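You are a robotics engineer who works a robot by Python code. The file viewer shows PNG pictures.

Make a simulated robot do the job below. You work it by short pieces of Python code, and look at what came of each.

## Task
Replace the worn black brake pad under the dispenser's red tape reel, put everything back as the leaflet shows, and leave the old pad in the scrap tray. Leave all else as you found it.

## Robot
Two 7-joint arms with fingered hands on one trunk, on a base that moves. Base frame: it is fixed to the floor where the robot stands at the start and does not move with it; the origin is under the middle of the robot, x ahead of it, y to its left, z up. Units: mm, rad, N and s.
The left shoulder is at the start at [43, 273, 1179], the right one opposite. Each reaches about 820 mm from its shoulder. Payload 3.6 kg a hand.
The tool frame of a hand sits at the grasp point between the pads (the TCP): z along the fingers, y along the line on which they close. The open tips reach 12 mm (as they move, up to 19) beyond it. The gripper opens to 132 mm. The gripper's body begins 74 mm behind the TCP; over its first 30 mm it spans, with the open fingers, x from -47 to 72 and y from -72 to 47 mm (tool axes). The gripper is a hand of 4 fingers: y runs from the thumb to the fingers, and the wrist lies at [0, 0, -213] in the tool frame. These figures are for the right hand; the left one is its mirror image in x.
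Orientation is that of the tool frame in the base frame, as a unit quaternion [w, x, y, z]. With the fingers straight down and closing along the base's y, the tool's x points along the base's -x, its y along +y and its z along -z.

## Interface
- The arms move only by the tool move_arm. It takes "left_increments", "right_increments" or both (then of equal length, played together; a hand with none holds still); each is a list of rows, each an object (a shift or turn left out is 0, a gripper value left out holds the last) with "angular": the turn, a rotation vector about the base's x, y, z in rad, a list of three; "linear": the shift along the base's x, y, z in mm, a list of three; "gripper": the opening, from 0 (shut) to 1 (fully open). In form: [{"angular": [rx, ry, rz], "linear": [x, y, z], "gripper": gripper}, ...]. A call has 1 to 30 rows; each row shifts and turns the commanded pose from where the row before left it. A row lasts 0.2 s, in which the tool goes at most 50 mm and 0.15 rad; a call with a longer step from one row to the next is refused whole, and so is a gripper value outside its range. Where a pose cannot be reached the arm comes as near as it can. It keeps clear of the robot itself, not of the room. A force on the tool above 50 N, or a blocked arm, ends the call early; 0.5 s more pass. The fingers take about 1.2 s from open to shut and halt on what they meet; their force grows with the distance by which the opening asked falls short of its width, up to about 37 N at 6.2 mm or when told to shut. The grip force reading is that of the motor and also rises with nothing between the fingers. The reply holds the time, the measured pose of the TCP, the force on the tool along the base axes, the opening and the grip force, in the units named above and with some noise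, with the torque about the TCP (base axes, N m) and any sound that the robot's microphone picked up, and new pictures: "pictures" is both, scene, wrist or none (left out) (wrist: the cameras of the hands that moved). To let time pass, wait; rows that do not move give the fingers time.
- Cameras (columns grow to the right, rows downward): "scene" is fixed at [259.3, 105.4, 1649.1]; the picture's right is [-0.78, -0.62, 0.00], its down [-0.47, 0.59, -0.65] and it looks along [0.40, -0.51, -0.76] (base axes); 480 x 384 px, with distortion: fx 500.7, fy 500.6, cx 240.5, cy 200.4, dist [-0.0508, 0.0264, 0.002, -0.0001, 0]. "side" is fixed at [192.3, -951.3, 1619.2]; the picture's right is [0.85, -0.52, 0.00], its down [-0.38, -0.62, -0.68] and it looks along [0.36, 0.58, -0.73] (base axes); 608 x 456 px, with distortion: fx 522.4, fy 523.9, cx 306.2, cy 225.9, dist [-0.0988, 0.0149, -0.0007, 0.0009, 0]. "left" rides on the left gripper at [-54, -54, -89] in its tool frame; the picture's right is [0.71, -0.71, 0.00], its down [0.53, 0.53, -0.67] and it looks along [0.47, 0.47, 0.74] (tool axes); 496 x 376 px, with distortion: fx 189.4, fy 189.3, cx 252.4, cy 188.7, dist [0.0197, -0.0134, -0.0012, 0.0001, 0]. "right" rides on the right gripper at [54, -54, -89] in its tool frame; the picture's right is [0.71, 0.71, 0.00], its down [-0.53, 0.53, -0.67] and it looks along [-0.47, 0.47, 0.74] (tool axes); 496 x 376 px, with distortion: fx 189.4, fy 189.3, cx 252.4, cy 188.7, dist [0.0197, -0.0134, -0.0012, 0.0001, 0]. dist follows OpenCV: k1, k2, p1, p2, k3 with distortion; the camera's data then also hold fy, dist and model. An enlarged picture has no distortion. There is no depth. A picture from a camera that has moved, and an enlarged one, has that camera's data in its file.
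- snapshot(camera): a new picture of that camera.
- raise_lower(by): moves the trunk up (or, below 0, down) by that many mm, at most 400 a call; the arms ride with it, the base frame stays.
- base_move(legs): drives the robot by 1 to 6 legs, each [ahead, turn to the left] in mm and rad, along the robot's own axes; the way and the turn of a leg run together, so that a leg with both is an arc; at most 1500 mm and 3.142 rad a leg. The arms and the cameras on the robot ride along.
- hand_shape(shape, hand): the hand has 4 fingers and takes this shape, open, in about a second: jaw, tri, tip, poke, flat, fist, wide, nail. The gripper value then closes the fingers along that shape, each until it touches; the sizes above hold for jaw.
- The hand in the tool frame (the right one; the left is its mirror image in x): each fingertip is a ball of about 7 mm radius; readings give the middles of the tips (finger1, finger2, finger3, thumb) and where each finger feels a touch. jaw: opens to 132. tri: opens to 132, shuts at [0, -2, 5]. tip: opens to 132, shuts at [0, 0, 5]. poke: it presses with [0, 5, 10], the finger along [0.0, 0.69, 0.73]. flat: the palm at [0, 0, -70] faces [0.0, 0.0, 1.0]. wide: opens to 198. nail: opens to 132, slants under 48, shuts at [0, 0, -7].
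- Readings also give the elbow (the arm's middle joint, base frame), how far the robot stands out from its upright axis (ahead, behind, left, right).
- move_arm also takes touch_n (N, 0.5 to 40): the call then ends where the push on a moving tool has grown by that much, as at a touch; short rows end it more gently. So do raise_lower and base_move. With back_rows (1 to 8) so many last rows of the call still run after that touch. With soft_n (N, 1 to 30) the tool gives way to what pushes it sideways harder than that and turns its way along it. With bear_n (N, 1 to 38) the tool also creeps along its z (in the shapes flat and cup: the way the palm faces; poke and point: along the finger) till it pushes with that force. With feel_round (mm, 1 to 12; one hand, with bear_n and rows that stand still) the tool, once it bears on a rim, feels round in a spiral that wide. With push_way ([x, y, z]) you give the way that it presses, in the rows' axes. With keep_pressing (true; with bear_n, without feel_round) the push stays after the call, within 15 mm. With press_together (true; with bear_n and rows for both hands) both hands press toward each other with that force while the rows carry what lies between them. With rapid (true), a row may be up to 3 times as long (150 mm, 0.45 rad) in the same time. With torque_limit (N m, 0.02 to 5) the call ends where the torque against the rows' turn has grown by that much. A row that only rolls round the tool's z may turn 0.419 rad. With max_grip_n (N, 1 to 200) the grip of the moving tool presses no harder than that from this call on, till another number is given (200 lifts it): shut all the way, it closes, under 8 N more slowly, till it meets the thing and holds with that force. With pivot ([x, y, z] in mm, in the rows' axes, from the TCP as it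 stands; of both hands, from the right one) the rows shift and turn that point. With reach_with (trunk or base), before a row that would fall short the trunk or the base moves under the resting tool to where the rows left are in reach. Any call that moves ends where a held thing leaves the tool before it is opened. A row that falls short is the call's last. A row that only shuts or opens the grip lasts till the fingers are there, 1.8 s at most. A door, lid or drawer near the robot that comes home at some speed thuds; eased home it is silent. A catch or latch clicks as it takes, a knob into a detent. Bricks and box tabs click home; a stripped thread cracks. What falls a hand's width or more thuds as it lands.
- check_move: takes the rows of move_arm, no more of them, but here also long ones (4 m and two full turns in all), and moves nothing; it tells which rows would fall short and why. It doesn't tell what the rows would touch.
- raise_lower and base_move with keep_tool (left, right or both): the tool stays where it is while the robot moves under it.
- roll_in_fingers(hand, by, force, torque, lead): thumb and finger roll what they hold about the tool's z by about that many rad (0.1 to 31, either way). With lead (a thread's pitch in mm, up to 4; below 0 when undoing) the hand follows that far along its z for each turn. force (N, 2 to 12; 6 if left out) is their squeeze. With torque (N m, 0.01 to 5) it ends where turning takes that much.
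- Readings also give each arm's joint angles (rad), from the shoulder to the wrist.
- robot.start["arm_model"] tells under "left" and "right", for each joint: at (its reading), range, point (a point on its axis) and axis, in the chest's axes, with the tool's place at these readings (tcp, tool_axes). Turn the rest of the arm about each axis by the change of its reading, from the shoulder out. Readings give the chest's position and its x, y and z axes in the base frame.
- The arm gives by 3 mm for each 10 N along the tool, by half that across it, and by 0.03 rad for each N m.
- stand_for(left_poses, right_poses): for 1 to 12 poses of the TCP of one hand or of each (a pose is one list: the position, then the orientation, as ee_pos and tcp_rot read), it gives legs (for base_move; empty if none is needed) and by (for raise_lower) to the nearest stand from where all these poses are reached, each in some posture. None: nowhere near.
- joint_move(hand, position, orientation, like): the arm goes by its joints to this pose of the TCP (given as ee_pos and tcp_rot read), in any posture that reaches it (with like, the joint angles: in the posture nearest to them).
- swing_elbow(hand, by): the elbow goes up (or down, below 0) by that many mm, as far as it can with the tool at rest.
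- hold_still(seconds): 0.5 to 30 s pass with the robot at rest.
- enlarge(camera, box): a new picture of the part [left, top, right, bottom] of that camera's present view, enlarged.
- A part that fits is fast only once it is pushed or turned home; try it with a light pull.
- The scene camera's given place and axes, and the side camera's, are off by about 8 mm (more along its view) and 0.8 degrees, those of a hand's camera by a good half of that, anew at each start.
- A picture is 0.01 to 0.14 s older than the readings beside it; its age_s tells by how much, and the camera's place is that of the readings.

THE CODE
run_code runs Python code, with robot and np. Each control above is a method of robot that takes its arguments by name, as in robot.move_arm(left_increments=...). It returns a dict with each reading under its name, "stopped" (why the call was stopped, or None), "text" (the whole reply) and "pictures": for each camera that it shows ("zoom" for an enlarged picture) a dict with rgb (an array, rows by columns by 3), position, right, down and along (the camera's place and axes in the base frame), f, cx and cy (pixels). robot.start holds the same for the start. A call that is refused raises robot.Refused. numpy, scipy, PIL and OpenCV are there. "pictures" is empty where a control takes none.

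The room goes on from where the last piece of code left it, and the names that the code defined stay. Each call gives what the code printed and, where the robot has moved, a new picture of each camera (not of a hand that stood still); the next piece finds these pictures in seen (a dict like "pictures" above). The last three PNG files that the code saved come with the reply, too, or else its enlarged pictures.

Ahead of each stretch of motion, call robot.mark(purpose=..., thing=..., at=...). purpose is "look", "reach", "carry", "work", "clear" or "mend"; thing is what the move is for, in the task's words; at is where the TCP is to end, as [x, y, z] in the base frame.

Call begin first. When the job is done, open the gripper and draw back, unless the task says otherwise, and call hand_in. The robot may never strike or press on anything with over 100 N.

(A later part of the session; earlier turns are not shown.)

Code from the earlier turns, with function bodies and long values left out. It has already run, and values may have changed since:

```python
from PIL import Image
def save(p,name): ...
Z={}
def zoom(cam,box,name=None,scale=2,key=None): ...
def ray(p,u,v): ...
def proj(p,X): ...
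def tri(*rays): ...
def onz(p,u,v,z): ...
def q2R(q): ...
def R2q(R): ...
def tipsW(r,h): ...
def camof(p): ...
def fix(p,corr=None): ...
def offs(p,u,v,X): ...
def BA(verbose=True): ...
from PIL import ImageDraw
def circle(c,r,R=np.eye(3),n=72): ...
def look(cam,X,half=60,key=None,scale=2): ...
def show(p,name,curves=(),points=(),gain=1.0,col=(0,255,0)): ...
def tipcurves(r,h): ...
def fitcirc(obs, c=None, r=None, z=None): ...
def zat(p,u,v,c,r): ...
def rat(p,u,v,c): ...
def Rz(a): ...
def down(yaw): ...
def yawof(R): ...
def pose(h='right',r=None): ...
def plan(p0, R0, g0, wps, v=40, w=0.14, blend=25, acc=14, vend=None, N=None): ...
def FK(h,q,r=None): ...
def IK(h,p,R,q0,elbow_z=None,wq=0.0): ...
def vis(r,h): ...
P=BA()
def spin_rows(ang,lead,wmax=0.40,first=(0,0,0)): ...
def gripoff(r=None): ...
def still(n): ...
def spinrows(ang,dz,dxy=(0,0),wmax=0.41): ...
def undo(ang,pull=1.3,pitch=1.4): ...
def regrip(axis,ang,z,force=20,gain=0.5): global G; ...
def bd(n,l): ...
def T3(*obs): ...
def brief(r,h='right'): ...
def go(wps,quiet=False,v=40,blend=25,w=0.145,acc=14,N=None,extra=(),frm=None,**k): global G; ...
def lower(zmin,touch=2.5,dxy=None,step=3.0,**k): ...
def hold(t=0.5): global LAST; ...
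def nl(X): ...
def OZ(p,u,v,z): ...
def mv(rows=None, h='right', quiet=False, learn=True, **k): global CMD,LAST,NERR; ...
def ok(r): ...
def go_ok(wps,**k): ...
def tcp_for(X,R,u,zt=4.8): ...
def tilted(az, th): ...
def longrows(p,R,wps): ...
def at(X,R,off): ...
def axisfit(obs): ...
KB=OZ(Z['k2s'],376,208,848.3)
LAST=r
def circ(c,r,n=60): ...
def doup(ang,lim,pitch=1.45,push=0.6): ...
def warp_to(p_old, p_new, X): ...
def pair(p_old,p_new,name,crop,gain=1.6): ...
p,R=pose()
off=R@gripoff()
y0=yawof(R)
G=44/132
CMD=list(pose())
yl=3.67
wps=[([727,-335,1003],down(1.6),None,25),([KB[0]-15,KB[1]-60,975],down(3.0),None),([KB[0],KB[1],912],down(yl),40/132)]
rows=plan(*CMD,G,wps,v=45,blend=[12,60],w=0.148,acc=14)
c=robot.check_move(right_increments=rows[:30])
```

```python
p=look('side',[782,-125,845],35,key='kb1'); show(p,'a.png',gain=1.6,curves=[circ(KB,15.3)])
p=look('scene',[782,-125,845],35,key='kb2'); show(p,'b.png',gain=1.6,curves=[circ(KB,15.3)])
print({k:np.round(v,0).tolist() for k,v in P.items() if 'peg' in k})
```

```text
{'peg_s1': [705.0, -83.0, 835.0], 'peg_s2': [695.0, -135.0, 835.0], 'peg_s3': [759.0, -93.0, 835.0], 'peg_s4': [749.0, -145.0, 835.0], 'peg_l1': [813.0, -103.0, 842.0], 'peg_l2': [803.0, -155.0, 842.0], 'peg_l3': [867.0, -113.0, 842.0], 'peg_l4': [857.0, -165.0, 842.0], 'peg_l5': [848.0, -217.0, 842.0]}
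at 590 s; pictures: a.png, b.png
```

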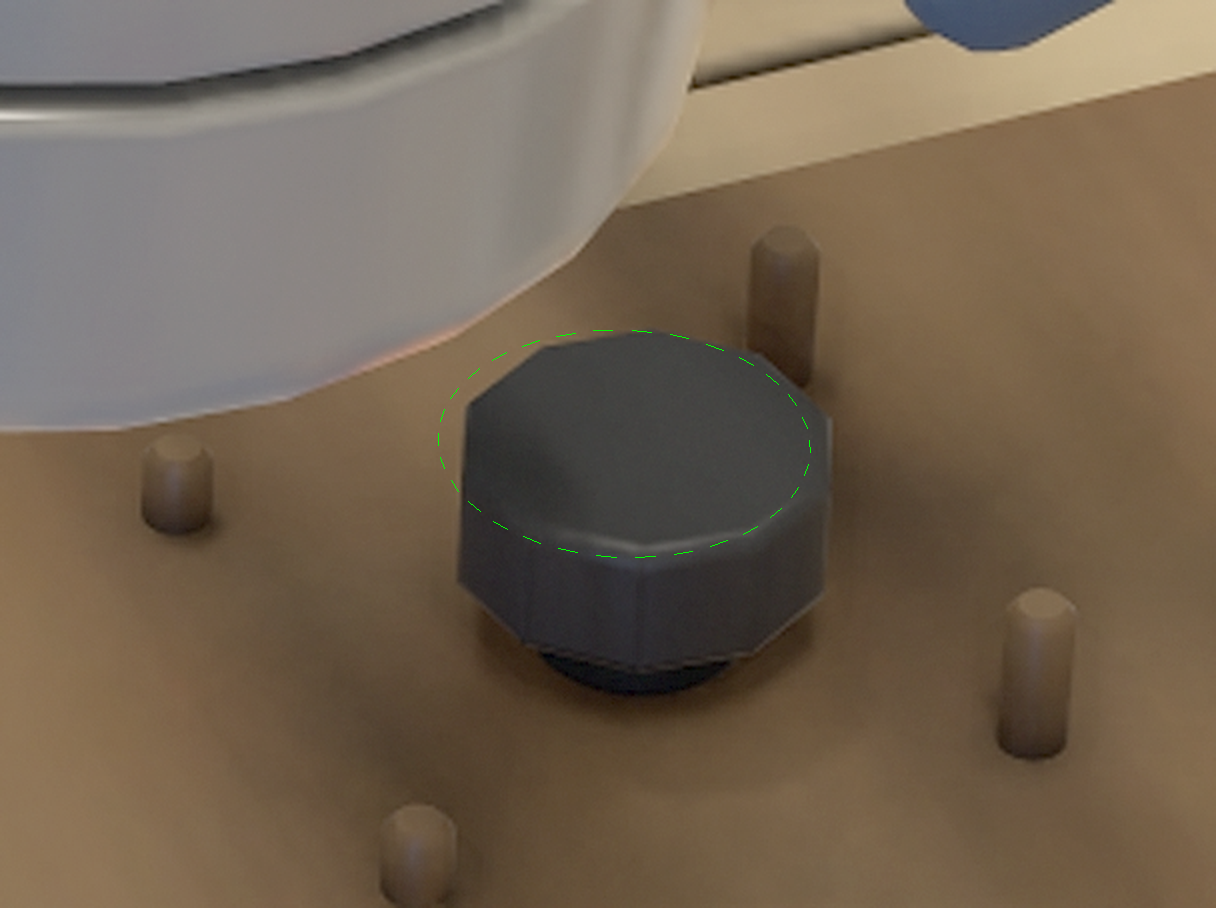

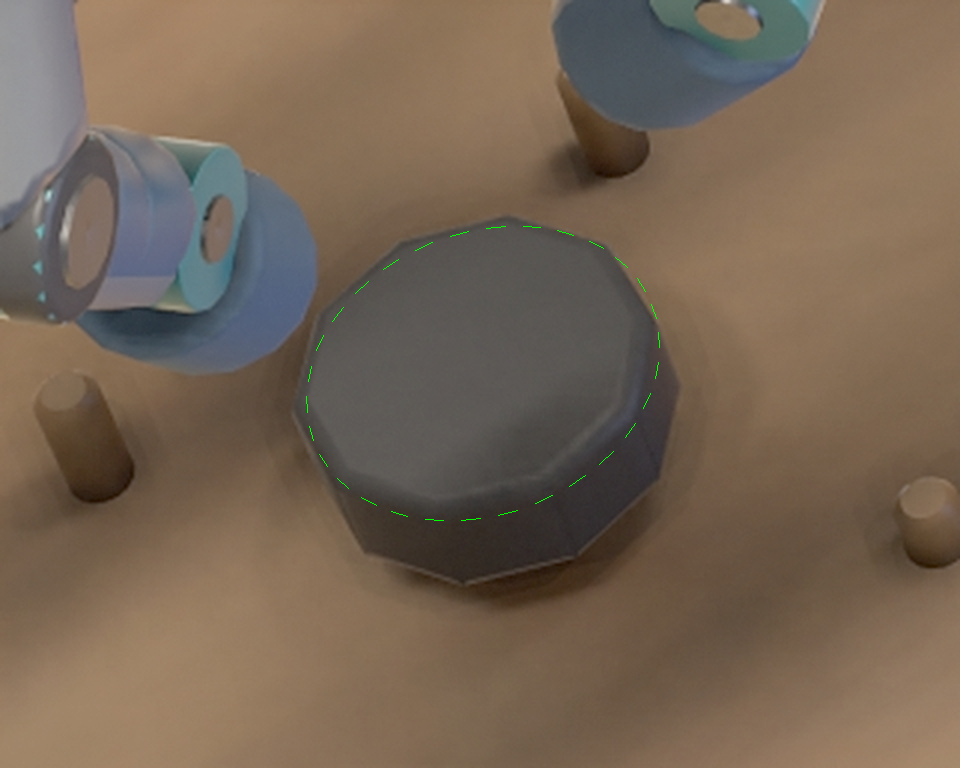

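```python
KB,res=T3((Z['kb1'],647,438),(Z['kb2'],475,358)); print(KB,res)
RK2=down(4.524)
TB=KB[:2]-np.array([0.4,0])
go([([TB[0],TB[1],868],RK2,40/132,12),([TB[0],TB[1],864],RK2,40/132,5)],blend=2,quiet=True)
d=TB-0.5*(CMD[0][:2]+pose()[0][:2]); print(d)
r=lower(846.6,touch=2.5,dxy=d,step=3.0)
if not r['stopped'] and np.linalg.norm(pose()[0][:2]-TB)<3:
    r=mv([{'gripper':0.0},{}],max_grip_n=18); G=0.0
    print(gripoff())
p=zoom('right',[203,145,303,235],'b.png',key='t3')
```

```text
[ 783.65 -126.    848.3 ] [0.1, 0.1]
[1.1 0. ]
t 593.9 | pos [ 782.9 -125.7  846.4] err [-0.67  0.22  0.2 ] yaw -1.758 z [-0.004, -0.001, -1.0] F [-0.1, -0.1, -0.1] Fm None T [0.0, 0.01, 0.0] gap 40.0 gf 0.0
   j [1.349, 0.496, -1.309, 1.114, -1.691, 1.417, -2.077] tips [[26.6, 0.6, 4.9], [0.8, 25.5, 5.2], [-26.5, -0.1, 5.7], [0.4, -25.8, 5.5]] touch None
   extra {'stops so far': '1, the hardest at 81 N'}
t 595.2 | pos [ 783.1 -125.6  846.5] err [-0.47  0.32  0.3 ] yaw -1.758 z [-0.003, 0.0, -1.0] F [0.6, -0.2, -0.6] Fm [-0.24, 0.02, 0.04] T [0.01, 0.01, -0.02] gap 25.5 gf 12.9
   j [1.349, 0.494, -1.309, 1.112, -1.689, 1.417, -2.079] tips [[19.4, 0.1, 4.6], [0.4, 20.4, 4.8], [-18.7, 0.1, 3.4], [-0.1, -18.5, 4.6]] touch [[15.2, -0.5, 5.2], [0.6, 16.7, 4.6], [-15.8, -0.5, 5.0], [-0.2, -14.5, 4.7]]
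   extra {'stops so far': '1, the hardest at 81 N'}
[0.35 0.95 0.  ]
at 595 s; pictures: scene, right, side, b.png
```

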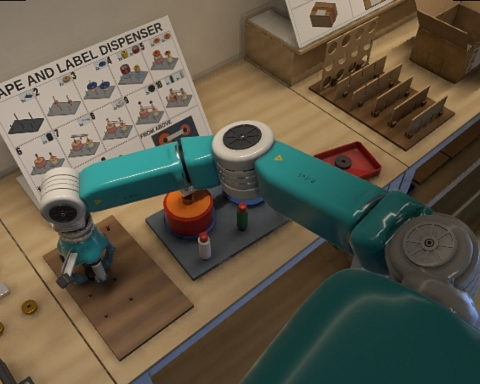

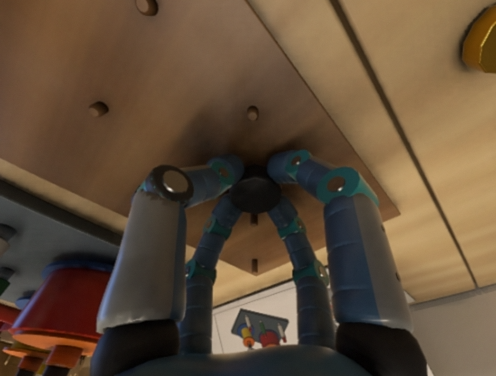

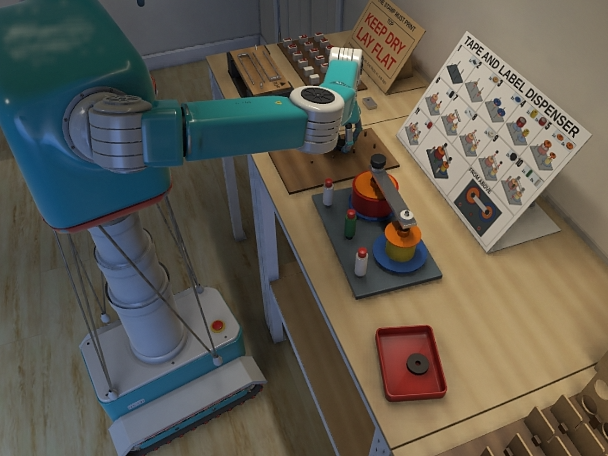

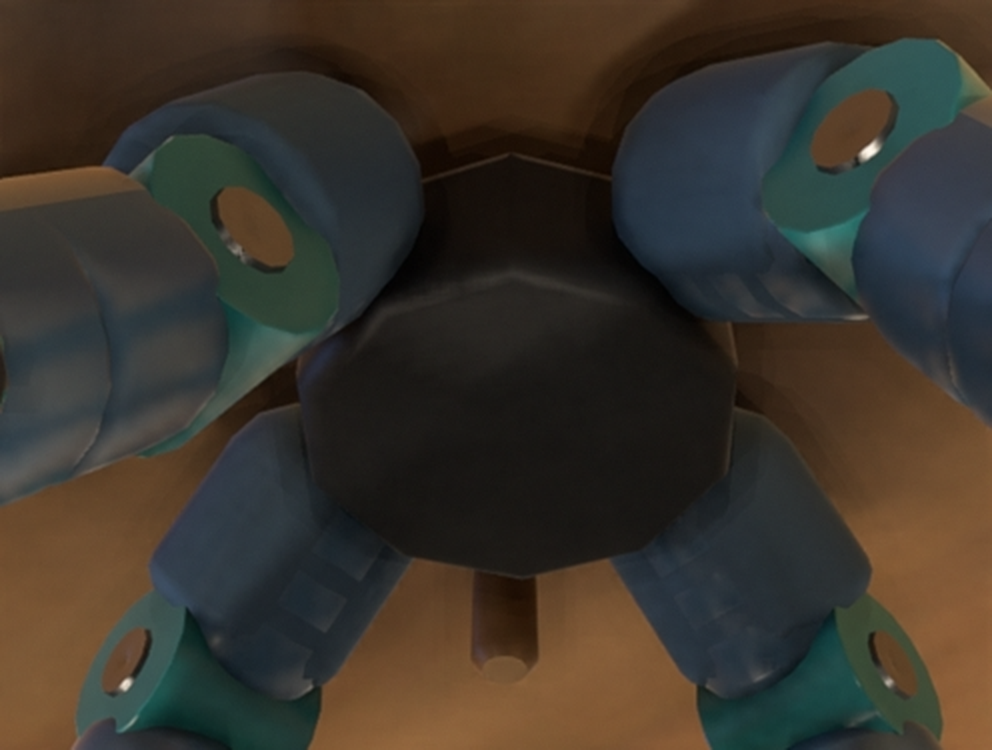

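```python
offK=np.array([0.3,0.8,0]); YS=4.62; RS=down(YS); PBr=np.array([691.3,-475.2,0]); T=PBr-RS@offK
robot.mark(purpose='carry',thing='second black knob',at=[T[0],T[1],972])
wps=[(CMD[0]+[0,0,25],None,None,12),(CMD[0]+[-8,-30,168],None,None),([T[0]+3,T[1]+12,1013],RS,None),([T[0],T[1],979],RS,None,10)]
rows=plan(*CMD,G,wps,v=40,blend=[8,60,18],w=0.145,acc=12)
c=robot.check_move(right_increments=rows[:30]); print(len(rows),c['text'][:130].split('\n')[0])
if c['text'].startswith('every row'):
    go(wps,v=40,blend=[8,60,18],acc=12,extra=[{},{}])
    p=look('side',[692,-475,965],35,key='t1'); show(p,'a.png',gain=1.7)
    p=look('scene',[692,-475,965],35,key='t2'); show(p,'b.png',gain=1.7)
    p=zoom('right',[203,135,303,225],key='t3'); show(p,'c.png',gain=1.7)
```

```text
19 every row is in reach
t 599.9 | pos [ 688.7 -474.9  979.8] err [-1.42  0.42  0.64] yaw -1.666 z [-0.003, 0.0, -1.0] F [-0.5, 0.4, -0.4] Fm [-0.11, 0.19, -0.2] T [0.0, 0.0, 0.01] gap 25.4 gf 12.7
   j [1.168, 1.482, -1.091, 1.597, -1.449, 1.541, -2.658] tips [[19.4, 0.1, 4.6], [0.4, 20.4, 4.8], [-18.7, 0.1, 3.4], [-0.1, -18.5, 4.6]] touch [[15.0, 0.0, 5.3], [0.9, 16.1, 5.8], [-16.1, -0.2, 5.2], [0.3, -14.3, 5.3]]
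   extra {'stops so far': '1, the hardest at 81 N'}
at 600 s; pictures: scene, right, side, a.png, b.png, c.png
```

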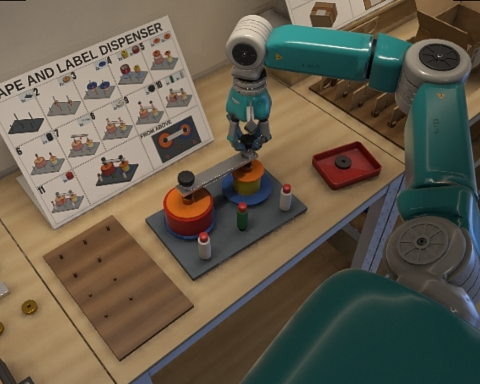

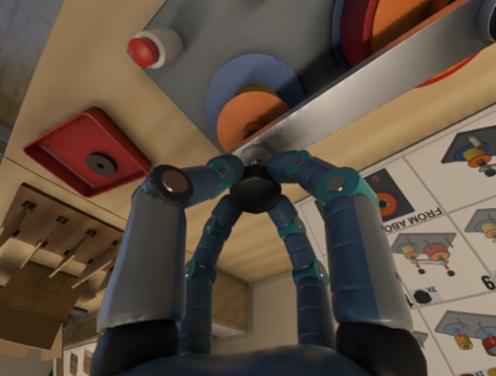

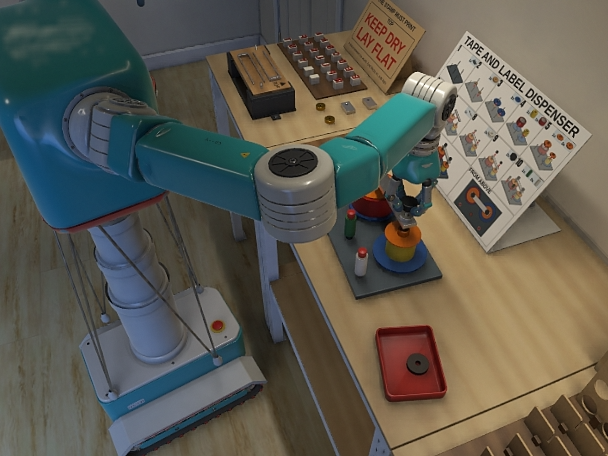

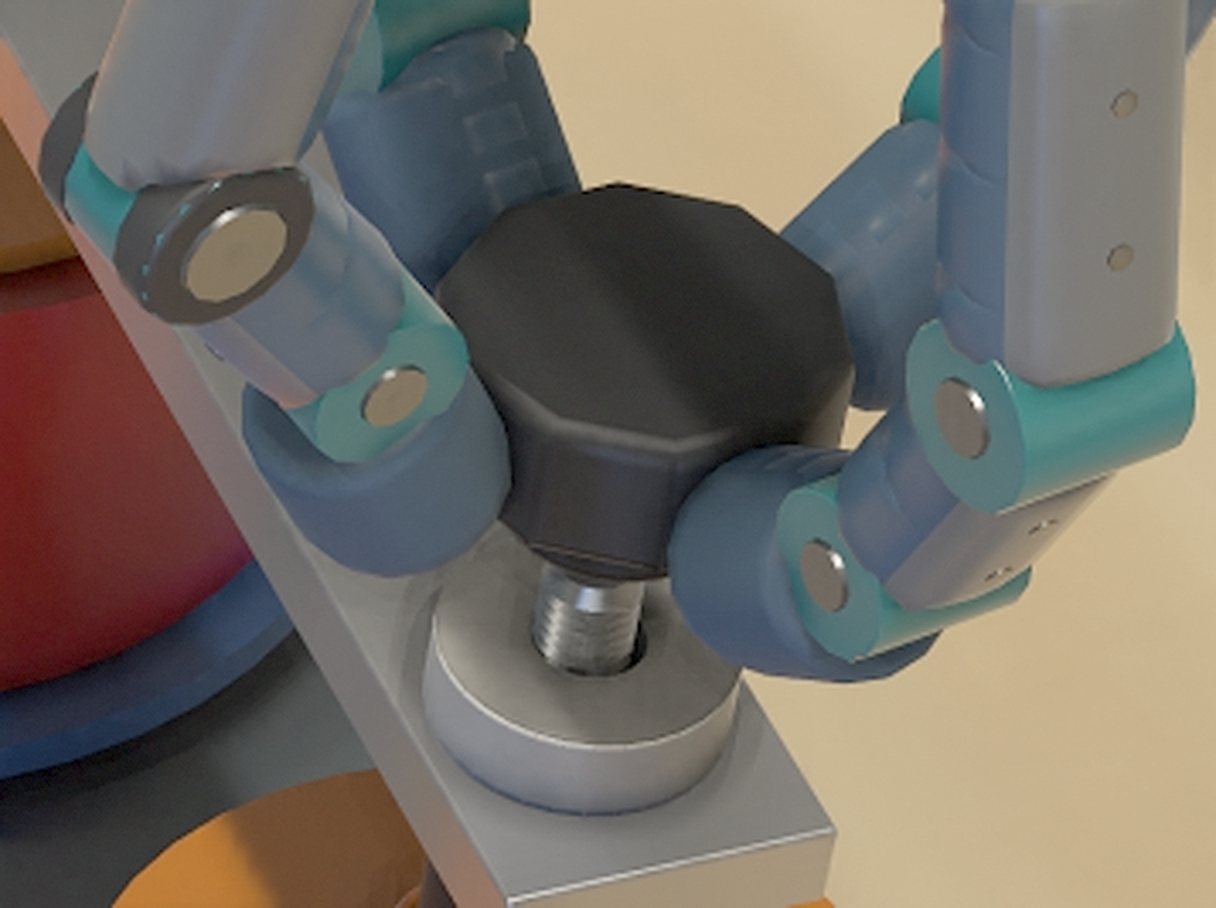

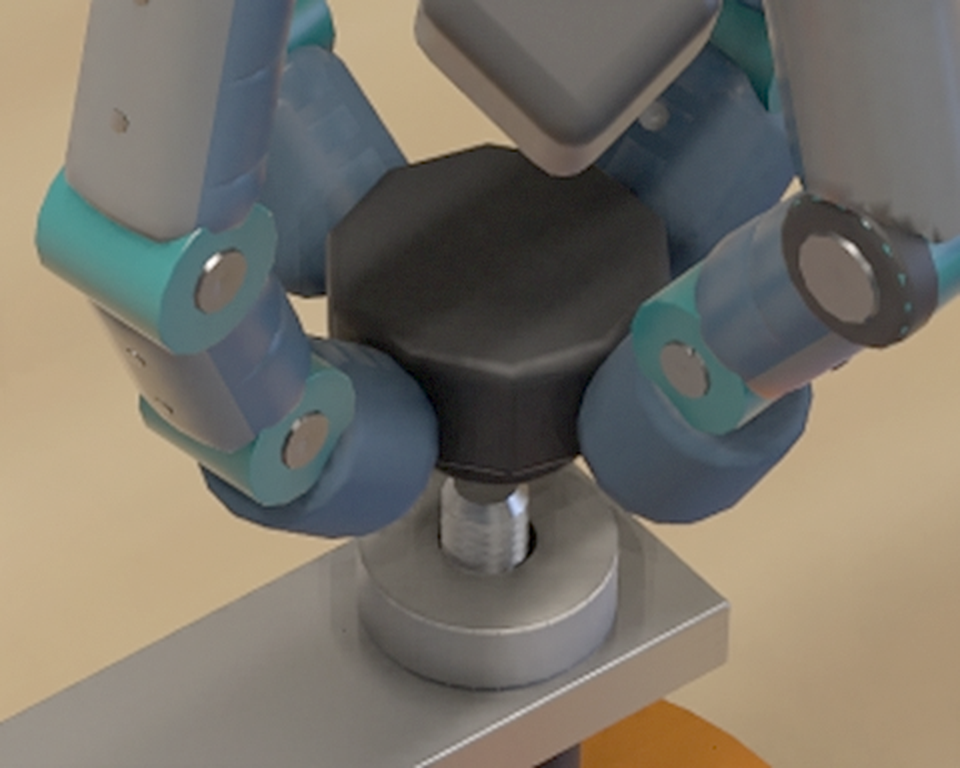

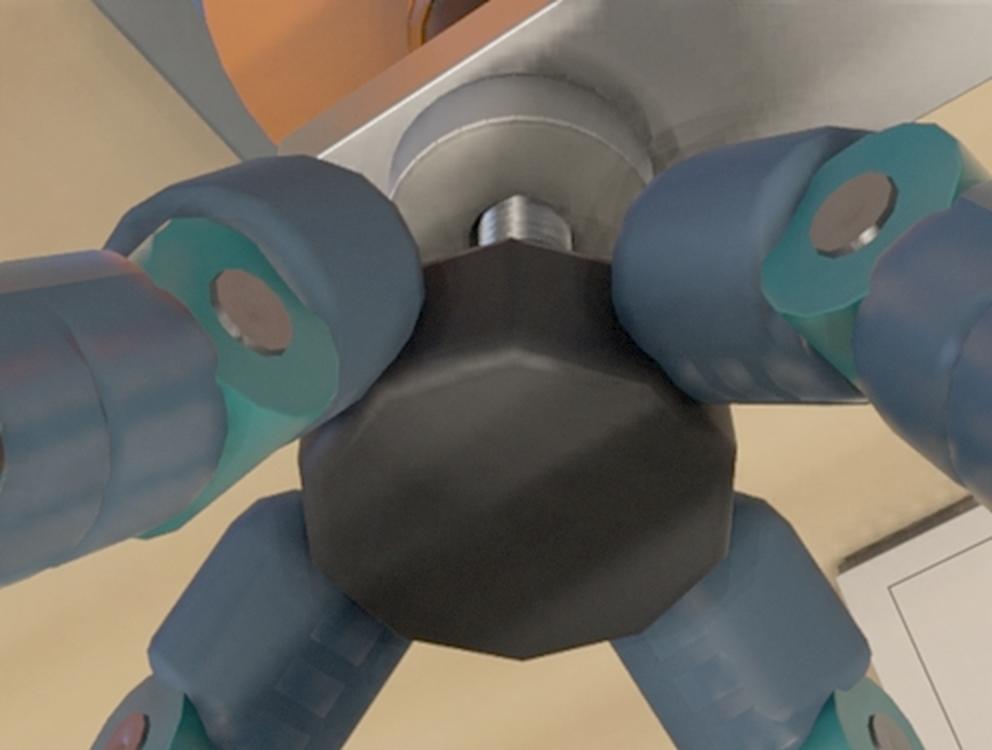

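```python
H,res=T3((Z['t1'],648,311),(Z['t2'],499,256)); print(H,res)
ax,res=axisfit([(Z['t1'],592,600),(Z['t1'],587,640),(Z['t2'],485,540)]); print(ax,res)
d=ax-H[:2]+np.array([-0.2,0]); print('vision says',d,'| CMD says',(T-CMD[0])[:2], 'pose says',(T-pose()[0])[:2])
if np.linalg.norm(d)<3:
    rows=[{'linear':[d[0],d[1],-1.5]}]+[{'linear':[0,0,-1.2]}]*9
    r=mv(rows,touch_n=3.5)
    p=look('side',[692,-475,960],35,key='t1'); show(p,'a.png',gain=1.7)
    p=look('scene',[692,-475,960],35,key='t2'); show(p,'b.png',gain=1.7)
```

```text
[ 691.55 -475.52  982.  ] [0.3, 0.3]
[ 692.14 -475.32] [-0.1  0.1 -0. ]
vision says [0.39 0.2 ] | CMD says [ 0.36 -0.1 ] pose says [ 1.78 -0.52]
t 602.5 | pos [ 691.2 -474.7  970.7] err [0. 0. 0.] yaw -1.666 z [-0.003, 0.0, -1.0] F [0.6, 2.9, 2.4] Fm None T [0.01, -0.07, 0.02] gap 26.4 gf 18.2
   j [1.15, 1.477, -1.094, 1.599, -1.457, 1.522, -2.656] tips [[19.4, 0.1, 4.6], [0.4, 20.4, 4.8], [-18.7, 0.1, 3.4], [-0.1, -18.5, 4.6]] touch [[15.6, 0.1, 5.4], [-0.3, 16.5, 5.0], [-15.0, 0.2, 4.1], [0.7, -14.6, 4.8]]
   STOP stopped in row 10 (right hand): the force on the tool changed by as much as was asked; the commanded pose now lies on the row's line, as far along as the tool got
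   extra {'stops so far': '1, the hardest at 81 N'}
at 603 s; pictures: scene, right, side, a.png, b.png
```

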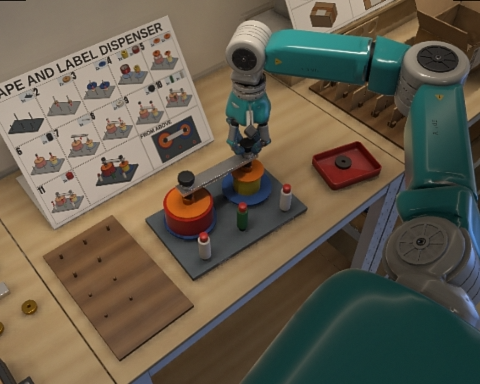

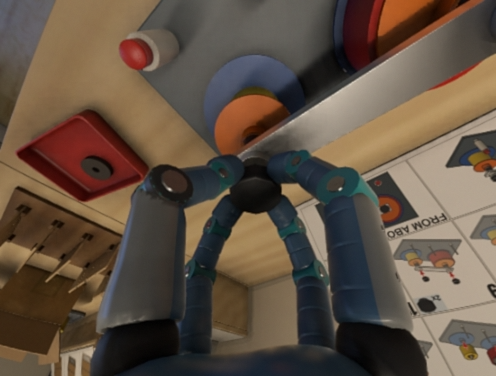

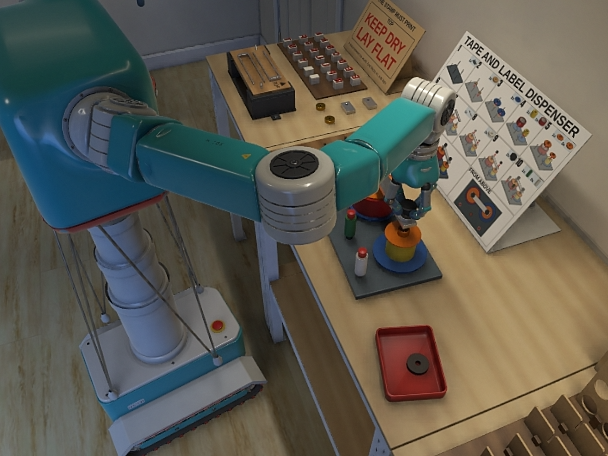

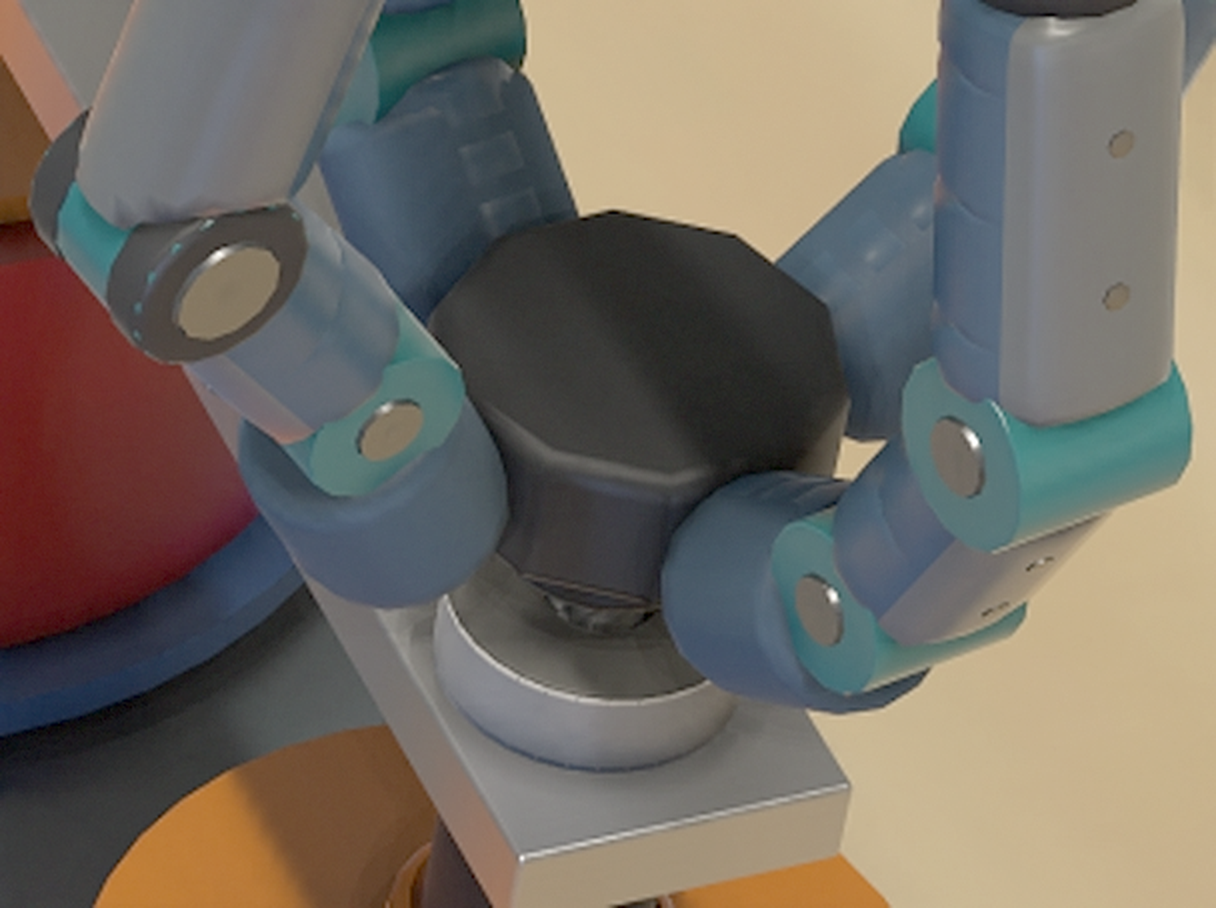

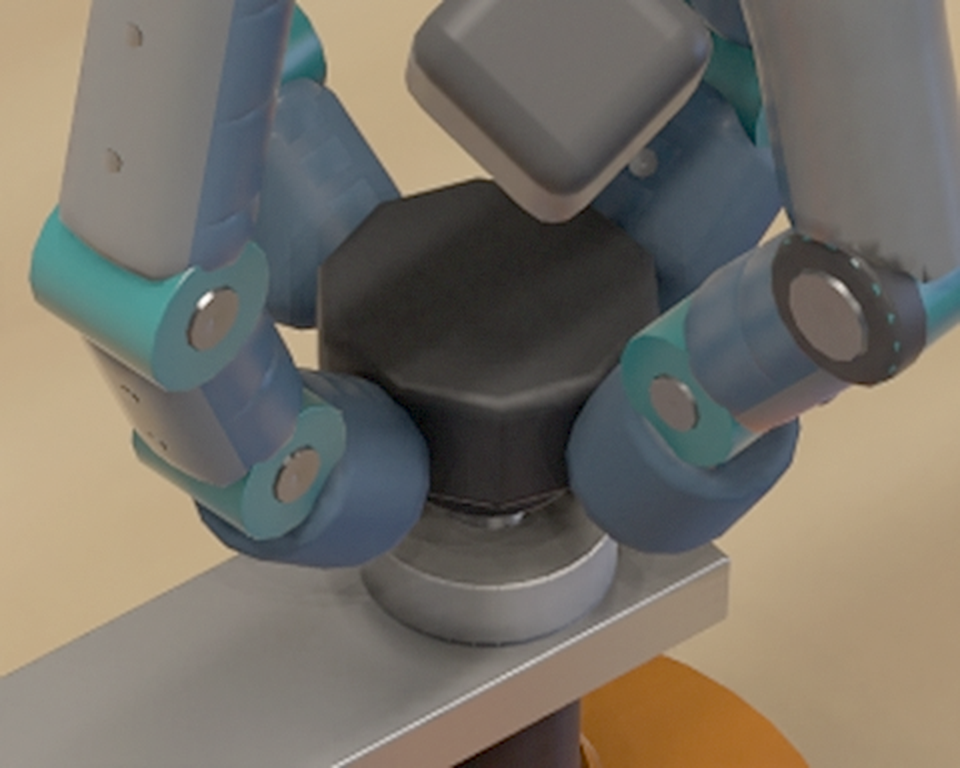

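```python
HB0,res=T3((Z['t1'],642.5,340.5),(Z['t2'],489.5,289.5)); print(HB0,res)
robot.mark(purpose='work',thing='black knob on post B',at=[691.5,-475,964])
p,R=pose(); off=R@np.array([0.3,0.8,0])
rows=[{'linear':[0.1,0.6,0]}]+spinrows(-5.42,0)+still(2)
r=mv(rows,pivot=off.tolist(),bear_n=4,torque_limit=0.3)
if not r['stopped']:
    F=np.array(r['right_mean force'])
    r=mv([{'linear':[0.15*F[0],0.15*F[1],1.8]},{'linear':[0,0,1.7]},{},{},{}])
p=look('side',[692,-475,960],35,key='t1'); show(p,'a.png',gain=1.7)
p=look('scene',[692,-475,960],35,key='t2'); show(p,'b.png',gain=1.7)
```

```text
[ 691.94 -474.82  972.92] [0.3, 0.3]
t 607.0 | pos [ 689.9 -474.4  968.8] err [0. 0. 0.] yaw -0.804 z [-0.003, -0.001, -1.0] F [-2.2, 0.1, 3.7] Fm [-1.75, 0.39, 3.64] T [-0.01, -0.01, 0.06] gap 26.4 gf 17.9
   j [1.157, 1.475, -1.107, 1.595, -1.456, 1.517, 2.765] tips [[19.4, 0.1, 4.6], [0.4, 20.4, 4.8], [-18.7, 0.1, 3.4], [-0.1, -18.5, 4.6]] touch [[16.4, 0.0, 5.4], [-0.4, 15.8, 4.6], [-14.9, 0.3, 3.4], [0.2, -15.9, 5.1]]
   extra {'stops so far': '1, the hardest at 81 N'}
t 608.5 | pos [ 690.1 -476.3  970. ] err [ 0.46 -1.96 -2.3 ] yaw -0.801 z [-0.005, -0.002, -1.0] F [-0.6, 2.9, -4.4] Fm [-0.29, 2.44, -4.43] T [0.02, -0.02, -0.02] gap 26.3 gf 18.0
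   j [1.157, 1.477, -1.105, 1.597, -1.454, 1.52, 2.759] tips [[19.4, 0.1, 4.6], [0.4, 20.4, 4.8], [-18.7, 0.1, 3.4], [-0.1, -18.5, 4.6]] touch [[15.9, -0.3, 5.7], [0.0, 16.4, 5.1], [-15.8, -0.4, 4.5], [-0.4, -15.2, 4.9]]
   extra {'stops so far': '1, the hardest at 81 N'}
at 609 s; pictures: scene, right, side, a.png, b.png
```

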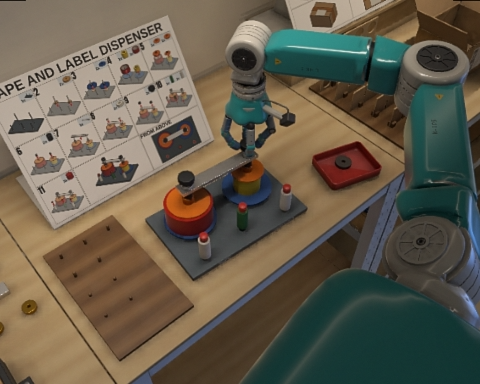

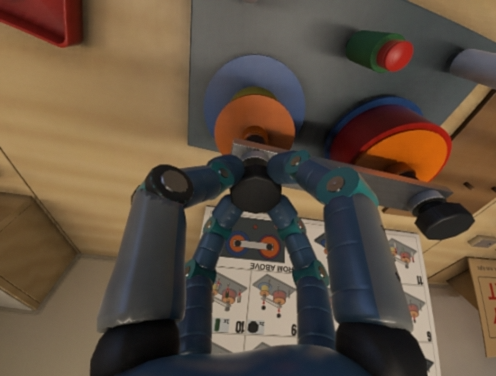

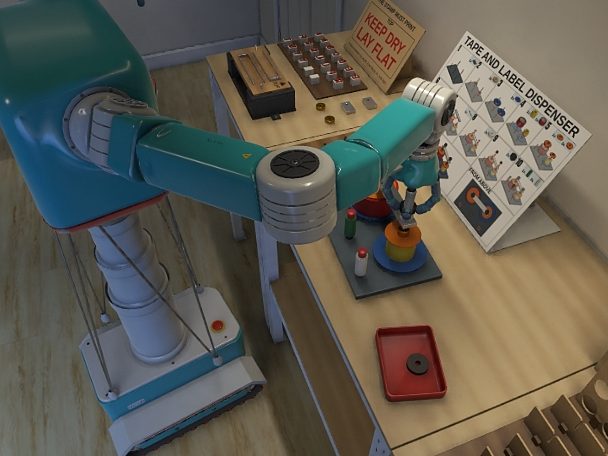

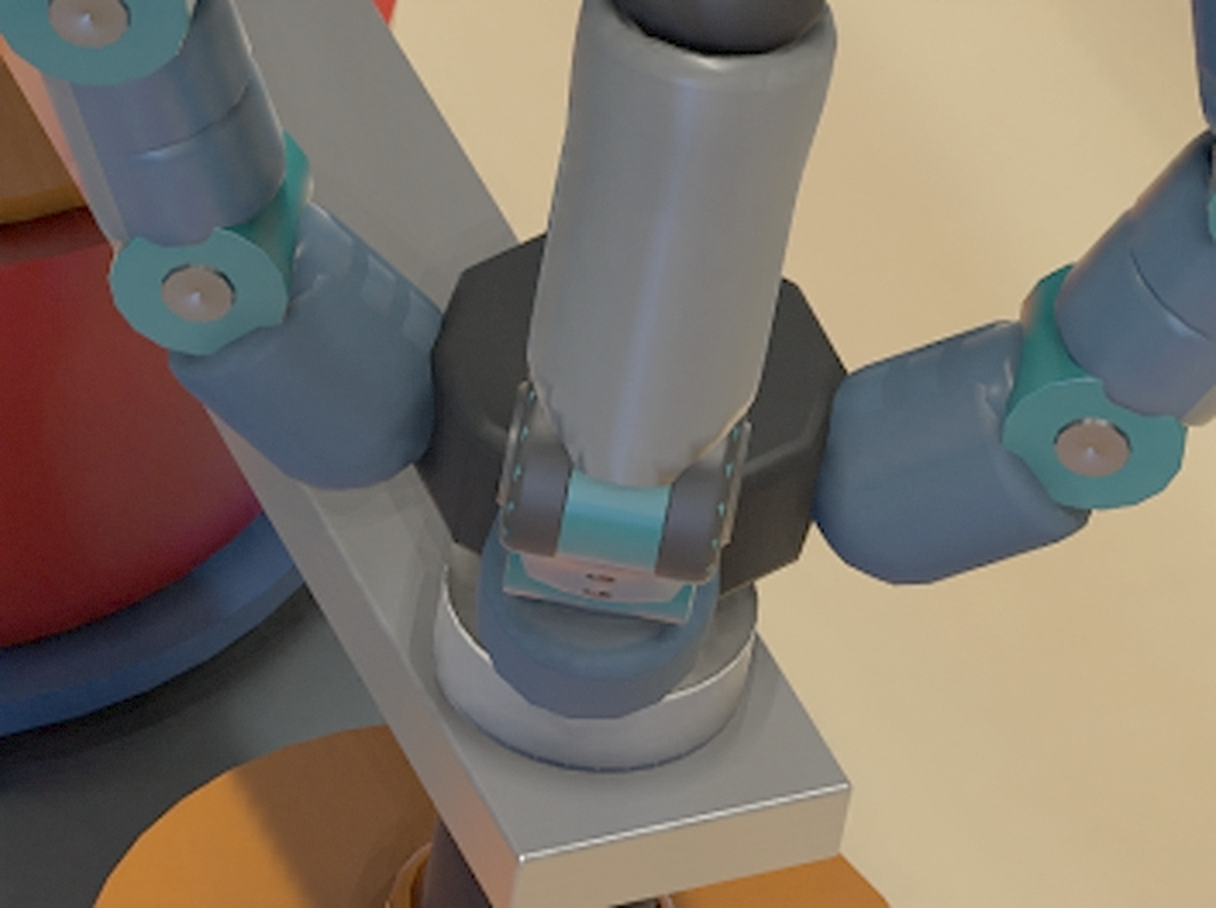

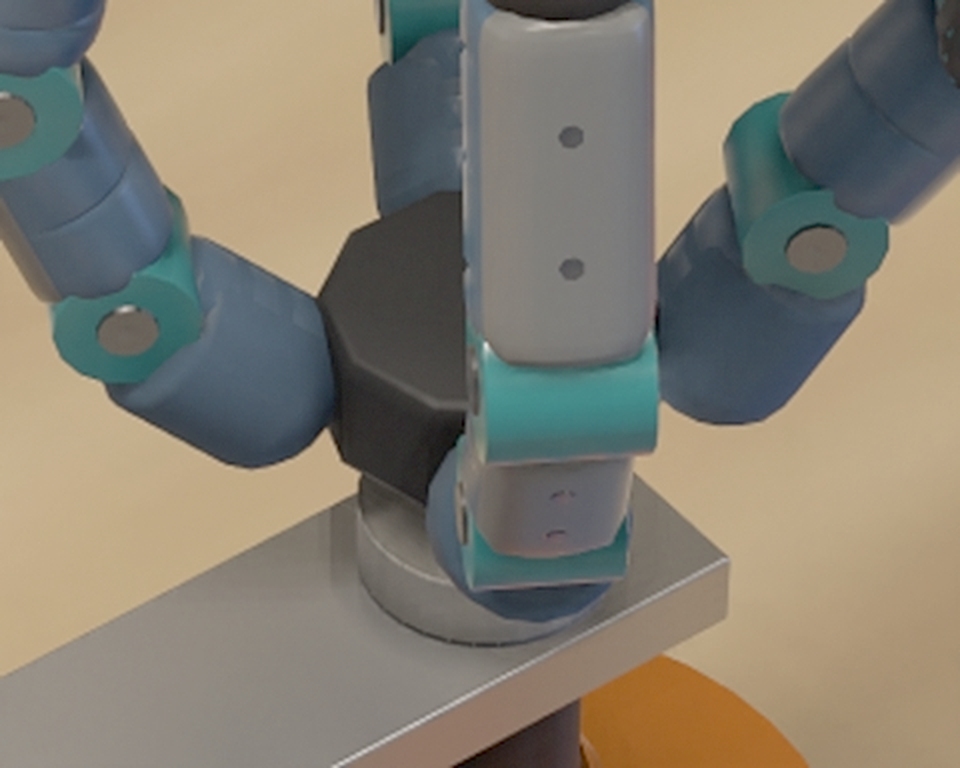

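```python
zk=971.8; tot=5.42; AXB=np.array([691.2,-474.9])
for i in range(3):
    j7=LAST['right_joint angles'][6]
    r=regrip(AXB,j7+2.72,zk-2.0,force=20)
    if r['stopped']: break
    r=doup(5.5,0.2,pitch=1.25); zk-=1.1; tot+=5.5
    if r['stopped']: break
if not r['stopped']:
    j7=LAST['right_joint angles'][6]
    r=regrip(AXB,j7+2.72,zk-2.0,force=20)
    j0=r['right_joint angles'][6]
    p,R=pose(); off=R@gripoff()
    prof=[0.15,0.3,0.4,0.4,0.4,0.4,0.3,0.2]+[0.13]*22
    rows=[{'angular':[0,0,-a],'linear':[0,0,-a*0.2]} for a in prof]
    r=mv(rows,pivot=off.tolist(),torque_limit=0.2)
    tot+=r['right_joint angles'][6]-j0
print('total',tot,tot/6.283)
p=look('side',[692,-475,960],35,key='t1'); pair(Z['dA'],Z['t1'],'a.png',(300,200,900,900))
p=look('scene',[692,-475,960],35,key='t2'); pair(Z['sB'],Z['t2'],'b.png',(230,160,730,768))
```

```text
t 615.2 | pos [ 689.9 -473.9  969.2] err [-0.13 -0.22 -0.79] yaw -1.608 z [0.0, 0.006, -1.0] F [-0.2, 1.1, -0.3] Fm [-0.29, 0.41, 0.47] T [-0.01, 0.0, -0.02] gap 26.7 gf 13.6
   j [1.035, 1.44, -0.937, 1.597, -1.513, 1.571, -2.707] tips [[17.8, 0.5, 5.4], [0.4, 20.4, 4.8], [-20.5, 0.8, 4.6], [-0.1, -18.6, 4.6]] touch [[14.1, 0.3, 5.0], [-1.3, 16.1, 4.7], [-16.6, -0.4, 6.3], [0.2, -14.5, 4.8]]
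   extra {'stops so far': '1, the hardest at 81 N'}
t 619.3 | pos [ 689.3 -473.5  969.1] err [-0.01  1.18  0.81] yaw -0.818 z [-0.001, 0.003, -1.0] F [-2.1, 0.2, 1.7] Fm [-2.15, 0.76, 1.47] T [0.0, 0.01, 0.01] gap 25.8 gf 20.1
   j [1.066, 1.452, -0.995, 1.599, -1.496, 1.545, 2.786] tips [[17.8, 0.5, 5.4], [0.4, 20.4, 4.8], [-19.4, -0.3, 4.8], [-0.3, -17.9, 5.1]] touch [[13.6, -0.6, 4.7], [0.4, 16.5, 4.8], [-17.5, -0.1, 5.3], [-0.3, -15.2, 4.9]]
   extra {'stops so far': '1, the hardest at 81 N'}
axis [ 690.8 -473.2] j7 2.786
t 625.1 | pos [ 691.9 -476.3  968.3] err [ 1.2  -0.65 -0.02] yaw -1.596 z [-0.001, -0.001, -1.0] F [-0.1, -1.5, 0.5] Fm [-0.62, -0.27, 0.1] T [-0.02, 0.0, 0.04] gap 26.0 gf 14.3
   j [1.004, 1.424, -0.901, 1.588, -1.536, 1.588, -2.721] tips [[20.3, 0.3, 5.5], [-0.3, 19.6, 5.1], [-17.5, -0.3, 4.5], [0.7, -19.1, 4.8]] touch [[16.6, 0.2, 5.0], [-0.7, 15.0, 4.4], [-14.7, 0.2, 5.5], [0.6, -16.4, 6.1]]
   extra {'stops so far': '1, the hardest at 81 N'}
t 628.8 | pos [ 690.9 -475.8  966.7] err [-0.65 -0.27  0.05] yaw -0.818 z [-0.002, 0.001, -1.0] F [-2.0, -0.5, 0.2] Fm [-1.82, -0.02, 0.57] T [-0.01, 0.0, 0.02] gap 26.4 gf 19.5
   j [1.054, 1.44, -0.976, 1.585, -1.51, 1.555, 2.782] tips [[20.3, 0.3, 5.5], [-0.3, 19.6, 5.1], [-17.5, -0.3, 4.5], [0.7, -19.1, 4.8]] touch [[16.4, -0.4, 5.4], [0.0, 16.6, 5.2], [-13.4, 0.4, 5.6], [0.8, -14.6, 5.1]]
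   extra {'stops so far': '1, the hardest at 81 N'}
axis [ 690.1 -474.6] j7 2.782
t 635.0 | pos [ 692.4 -474.6  967.9] err [0.67 0.39 0.15] yaw -1.599 z [0.001, 0.001, -1.0] F [-0.4, 0.2, -0.1] Fm [0.1, -0.52, -0.11] T [0.0, -0.01, -0.05] gap 28.3 gf 14.5
   j [1.012, 1.426, -0.918, 1.587, -1.531, 1.573, -2.717] tips [[20.3, 0.3, 5.5], [-0.1, 18.9, 5.2], [-19.5, 0.4, 5.1], [-0.3, -21.3, 5.0]] touch [[15.4, 0.1, 4.5], [-0.1, 13.6, 4.7], [-15.1, -0.1, 4.3], [-0.7, -17.0, 5.2]]
   extra {'stops so far': '1, the hardest at 81 N'}
t 639.1 | pos [ 692.3 -474.6  968. ] err [ 0.51 -0.48  1.62] yaw -0.810 z [0.001, -0.003, -1.0] F [-1.8, 0.1, 0.7] Fm [-1.06, 0.3, 0.03] T [0.0, 0.01, 0.04] gap 27.7 gf 13.3
   j [1.058, 1.44, -0.981, 1.592, -1.511, 1.552, 2.779] tips [[20.3, 0.3, 5.5], [-0.1, 18.9, 5.2], [-19.5, 0.4, 5.1], [-0.1, -19.9, 5.4]] touch [[16.2, 0.9, 5.3], [0.4, 13.6, 5.4], [-15.5, -0.5, 5.5], [-0.7, -16.8, 5.0]]
   extra {'stops so far': '1, the hardest at 81 N'}
axis [ 691.7 -474.7] j7 2.779
t 645.0 | pos [ 690.7 -475.6  964.9] err [-0.38 -1.13  0.01] yaw -1.599 z [-0.001, -0.001, -1.0] F [-1.0, -1.2, 0.9] Fm [-0.88, -0.42, 0.42] T [0.0, 0.02, 0.03] gap 27.0 gf 14.0
   j [1.011, 1.426, -0.915, 1.59, -1.532, 1.578, -2.716] tips [[20.7, -0.1, 3.5], [0.3, 18.8, 4.9], [-19.5, 0.4, 5.1], [-0.1, -19.9, 5.4]] touch [[15.1, 0.0, 4.6], [-0.2, 14.9, 4.4], [-15.0, -0.1, 4.6], [-0.4, -16.2, 5.3]]
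   extra {'stops so far': '1, the hardest at 81 N'}
t 648.3 | pos [ 689.7 -474.1  964.9] err [0. 0. 0.] yaw 1.513 z [0.001, -0.001, -1.0] F [0.1, -2.3, -0.4] Fm None T [-0.01, -0.02, 0.02] gap 27.1 gf 20.2
   j [1.03, 1.438, -0.948, 1.6, -1.52, 1.559, 0.461] tips [[19.0, 0.4, 4.3], [0.3, 18.8, 4.9], [-19.5, 0.4, 5.1], [-0.6, -19.4, 4.8]] touch [[16.4, 0.2, 4.1], [-0.4, 15.0, 5.4], [-14.8, 0.3, 5.7], [0.2, -15.3, 4.9]]
   STOP stopped in row 14 (right hand): the torque grew by the amount asked; the commanded pose is now the measured one
   extra {'stops so far': '1, the hardest at 81 N'}
total 25.097 3.994429412700939
at 648 s; pictures: scene, right, side, a.png, b.png
```

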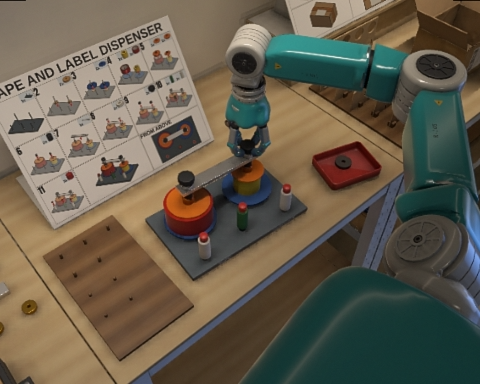

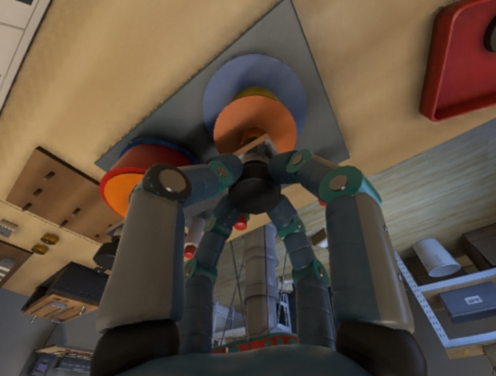

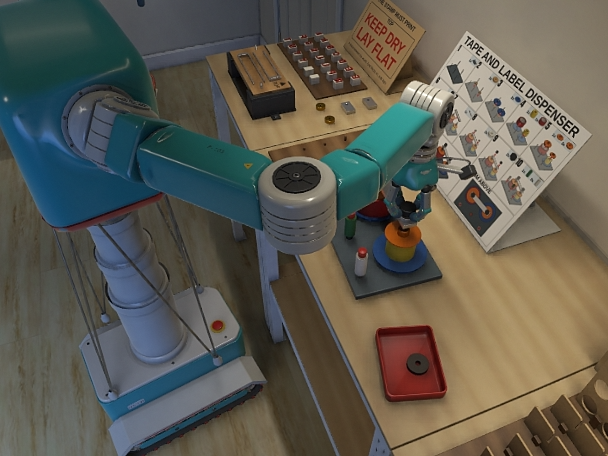

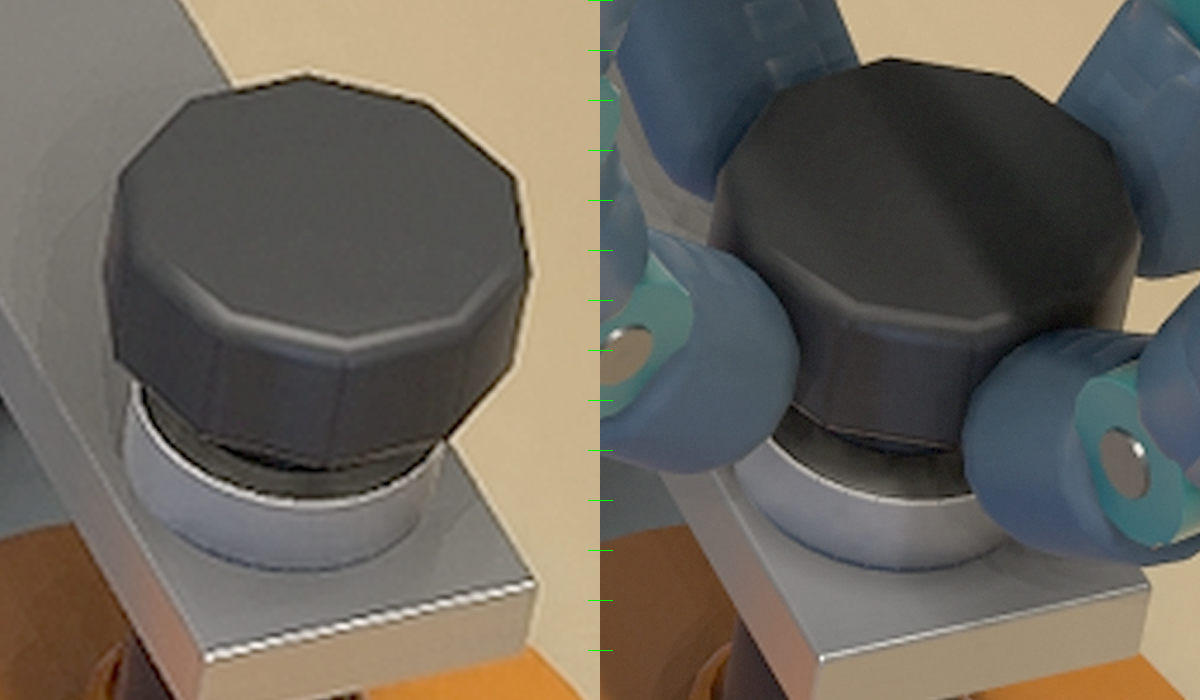

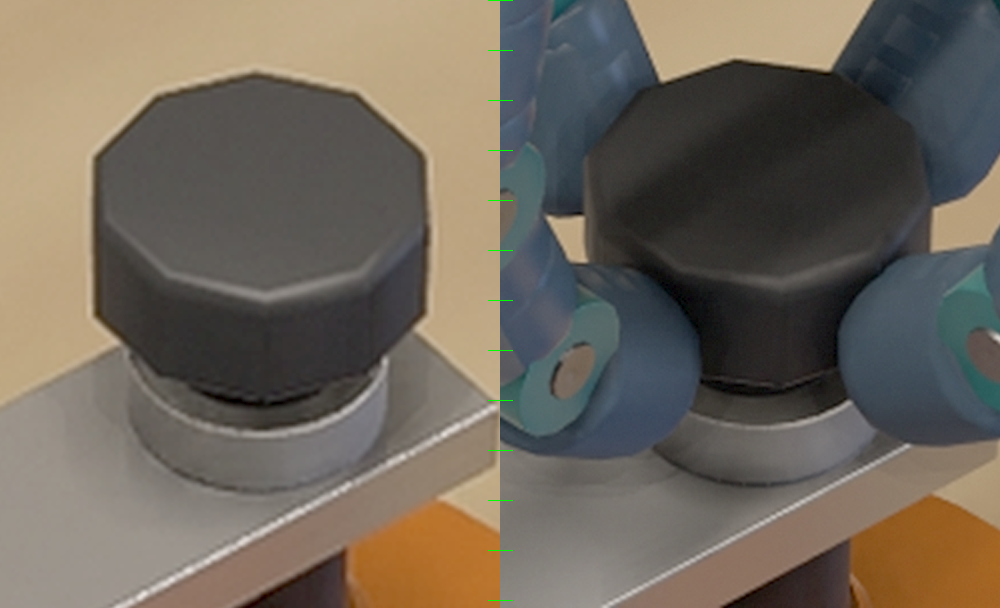

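```python
j0=LAST['right_joint angles'][6]; curve=[]
for i in range(8):
    p,R=pose(); off=R@gripoff()
    r=mv([{'angular':[0,0,-0.05],'linear':[0,0,-0.01]}]*2+still(2),pivot=off.tolist(),torque_limit=0.35,quiet=True)
    tz=r['right_torque'][2]; curve.append((round(r['right_joint angles'][6]-j0,3),tz,r['right_mean force'] if 'right_mean force' in r else r['right_force'],r['stopped']))
    print(curve[-1])
    if tz>0.40 or r['stopped']: break
brief(r)
p=look('side',[692,-475,960],35,key='t1'); pair(Z['dA'],Z['t1'],'a.png',(300,200,900,900))
```

```text
(0.089, 0.3, [-0.35, -2.81, -0.03], None)
(0.183, 0.42, [-2.17, -0.55, 1.84], None)
t 650.9 | pos [ 689.7 -473.7  964.8] err [-0.02  0.34 -0.06] yaw 1.325 z [0.0, 0.0, -1.0] F [-1.9, -0.6, 1.1] Fm [-2.17, -0.55, 1.84] T [0.0, -0.01, 0.42] gap 27.0 gf 19.8
   j [1.03, 1.436, -0.948, 1.597, -1.52, 1.559, 0.644] tips [[20.2, -1.0, 3.4], [0.3, 18.8, 4.9], [-18.1, 0.7, 5.8], [-0.1, -19.4, 5.0]] touch [[15.5, 0.8, 4.8], [0.8, 14.9, 4.9], [-14.5, -0.1, 5.2], [1.0, -16.6, 4.4]]
   extra {'stops so far': '1, the hardest at 81 N'}
at 651 s; pictures: scene, right, side, a.png
```

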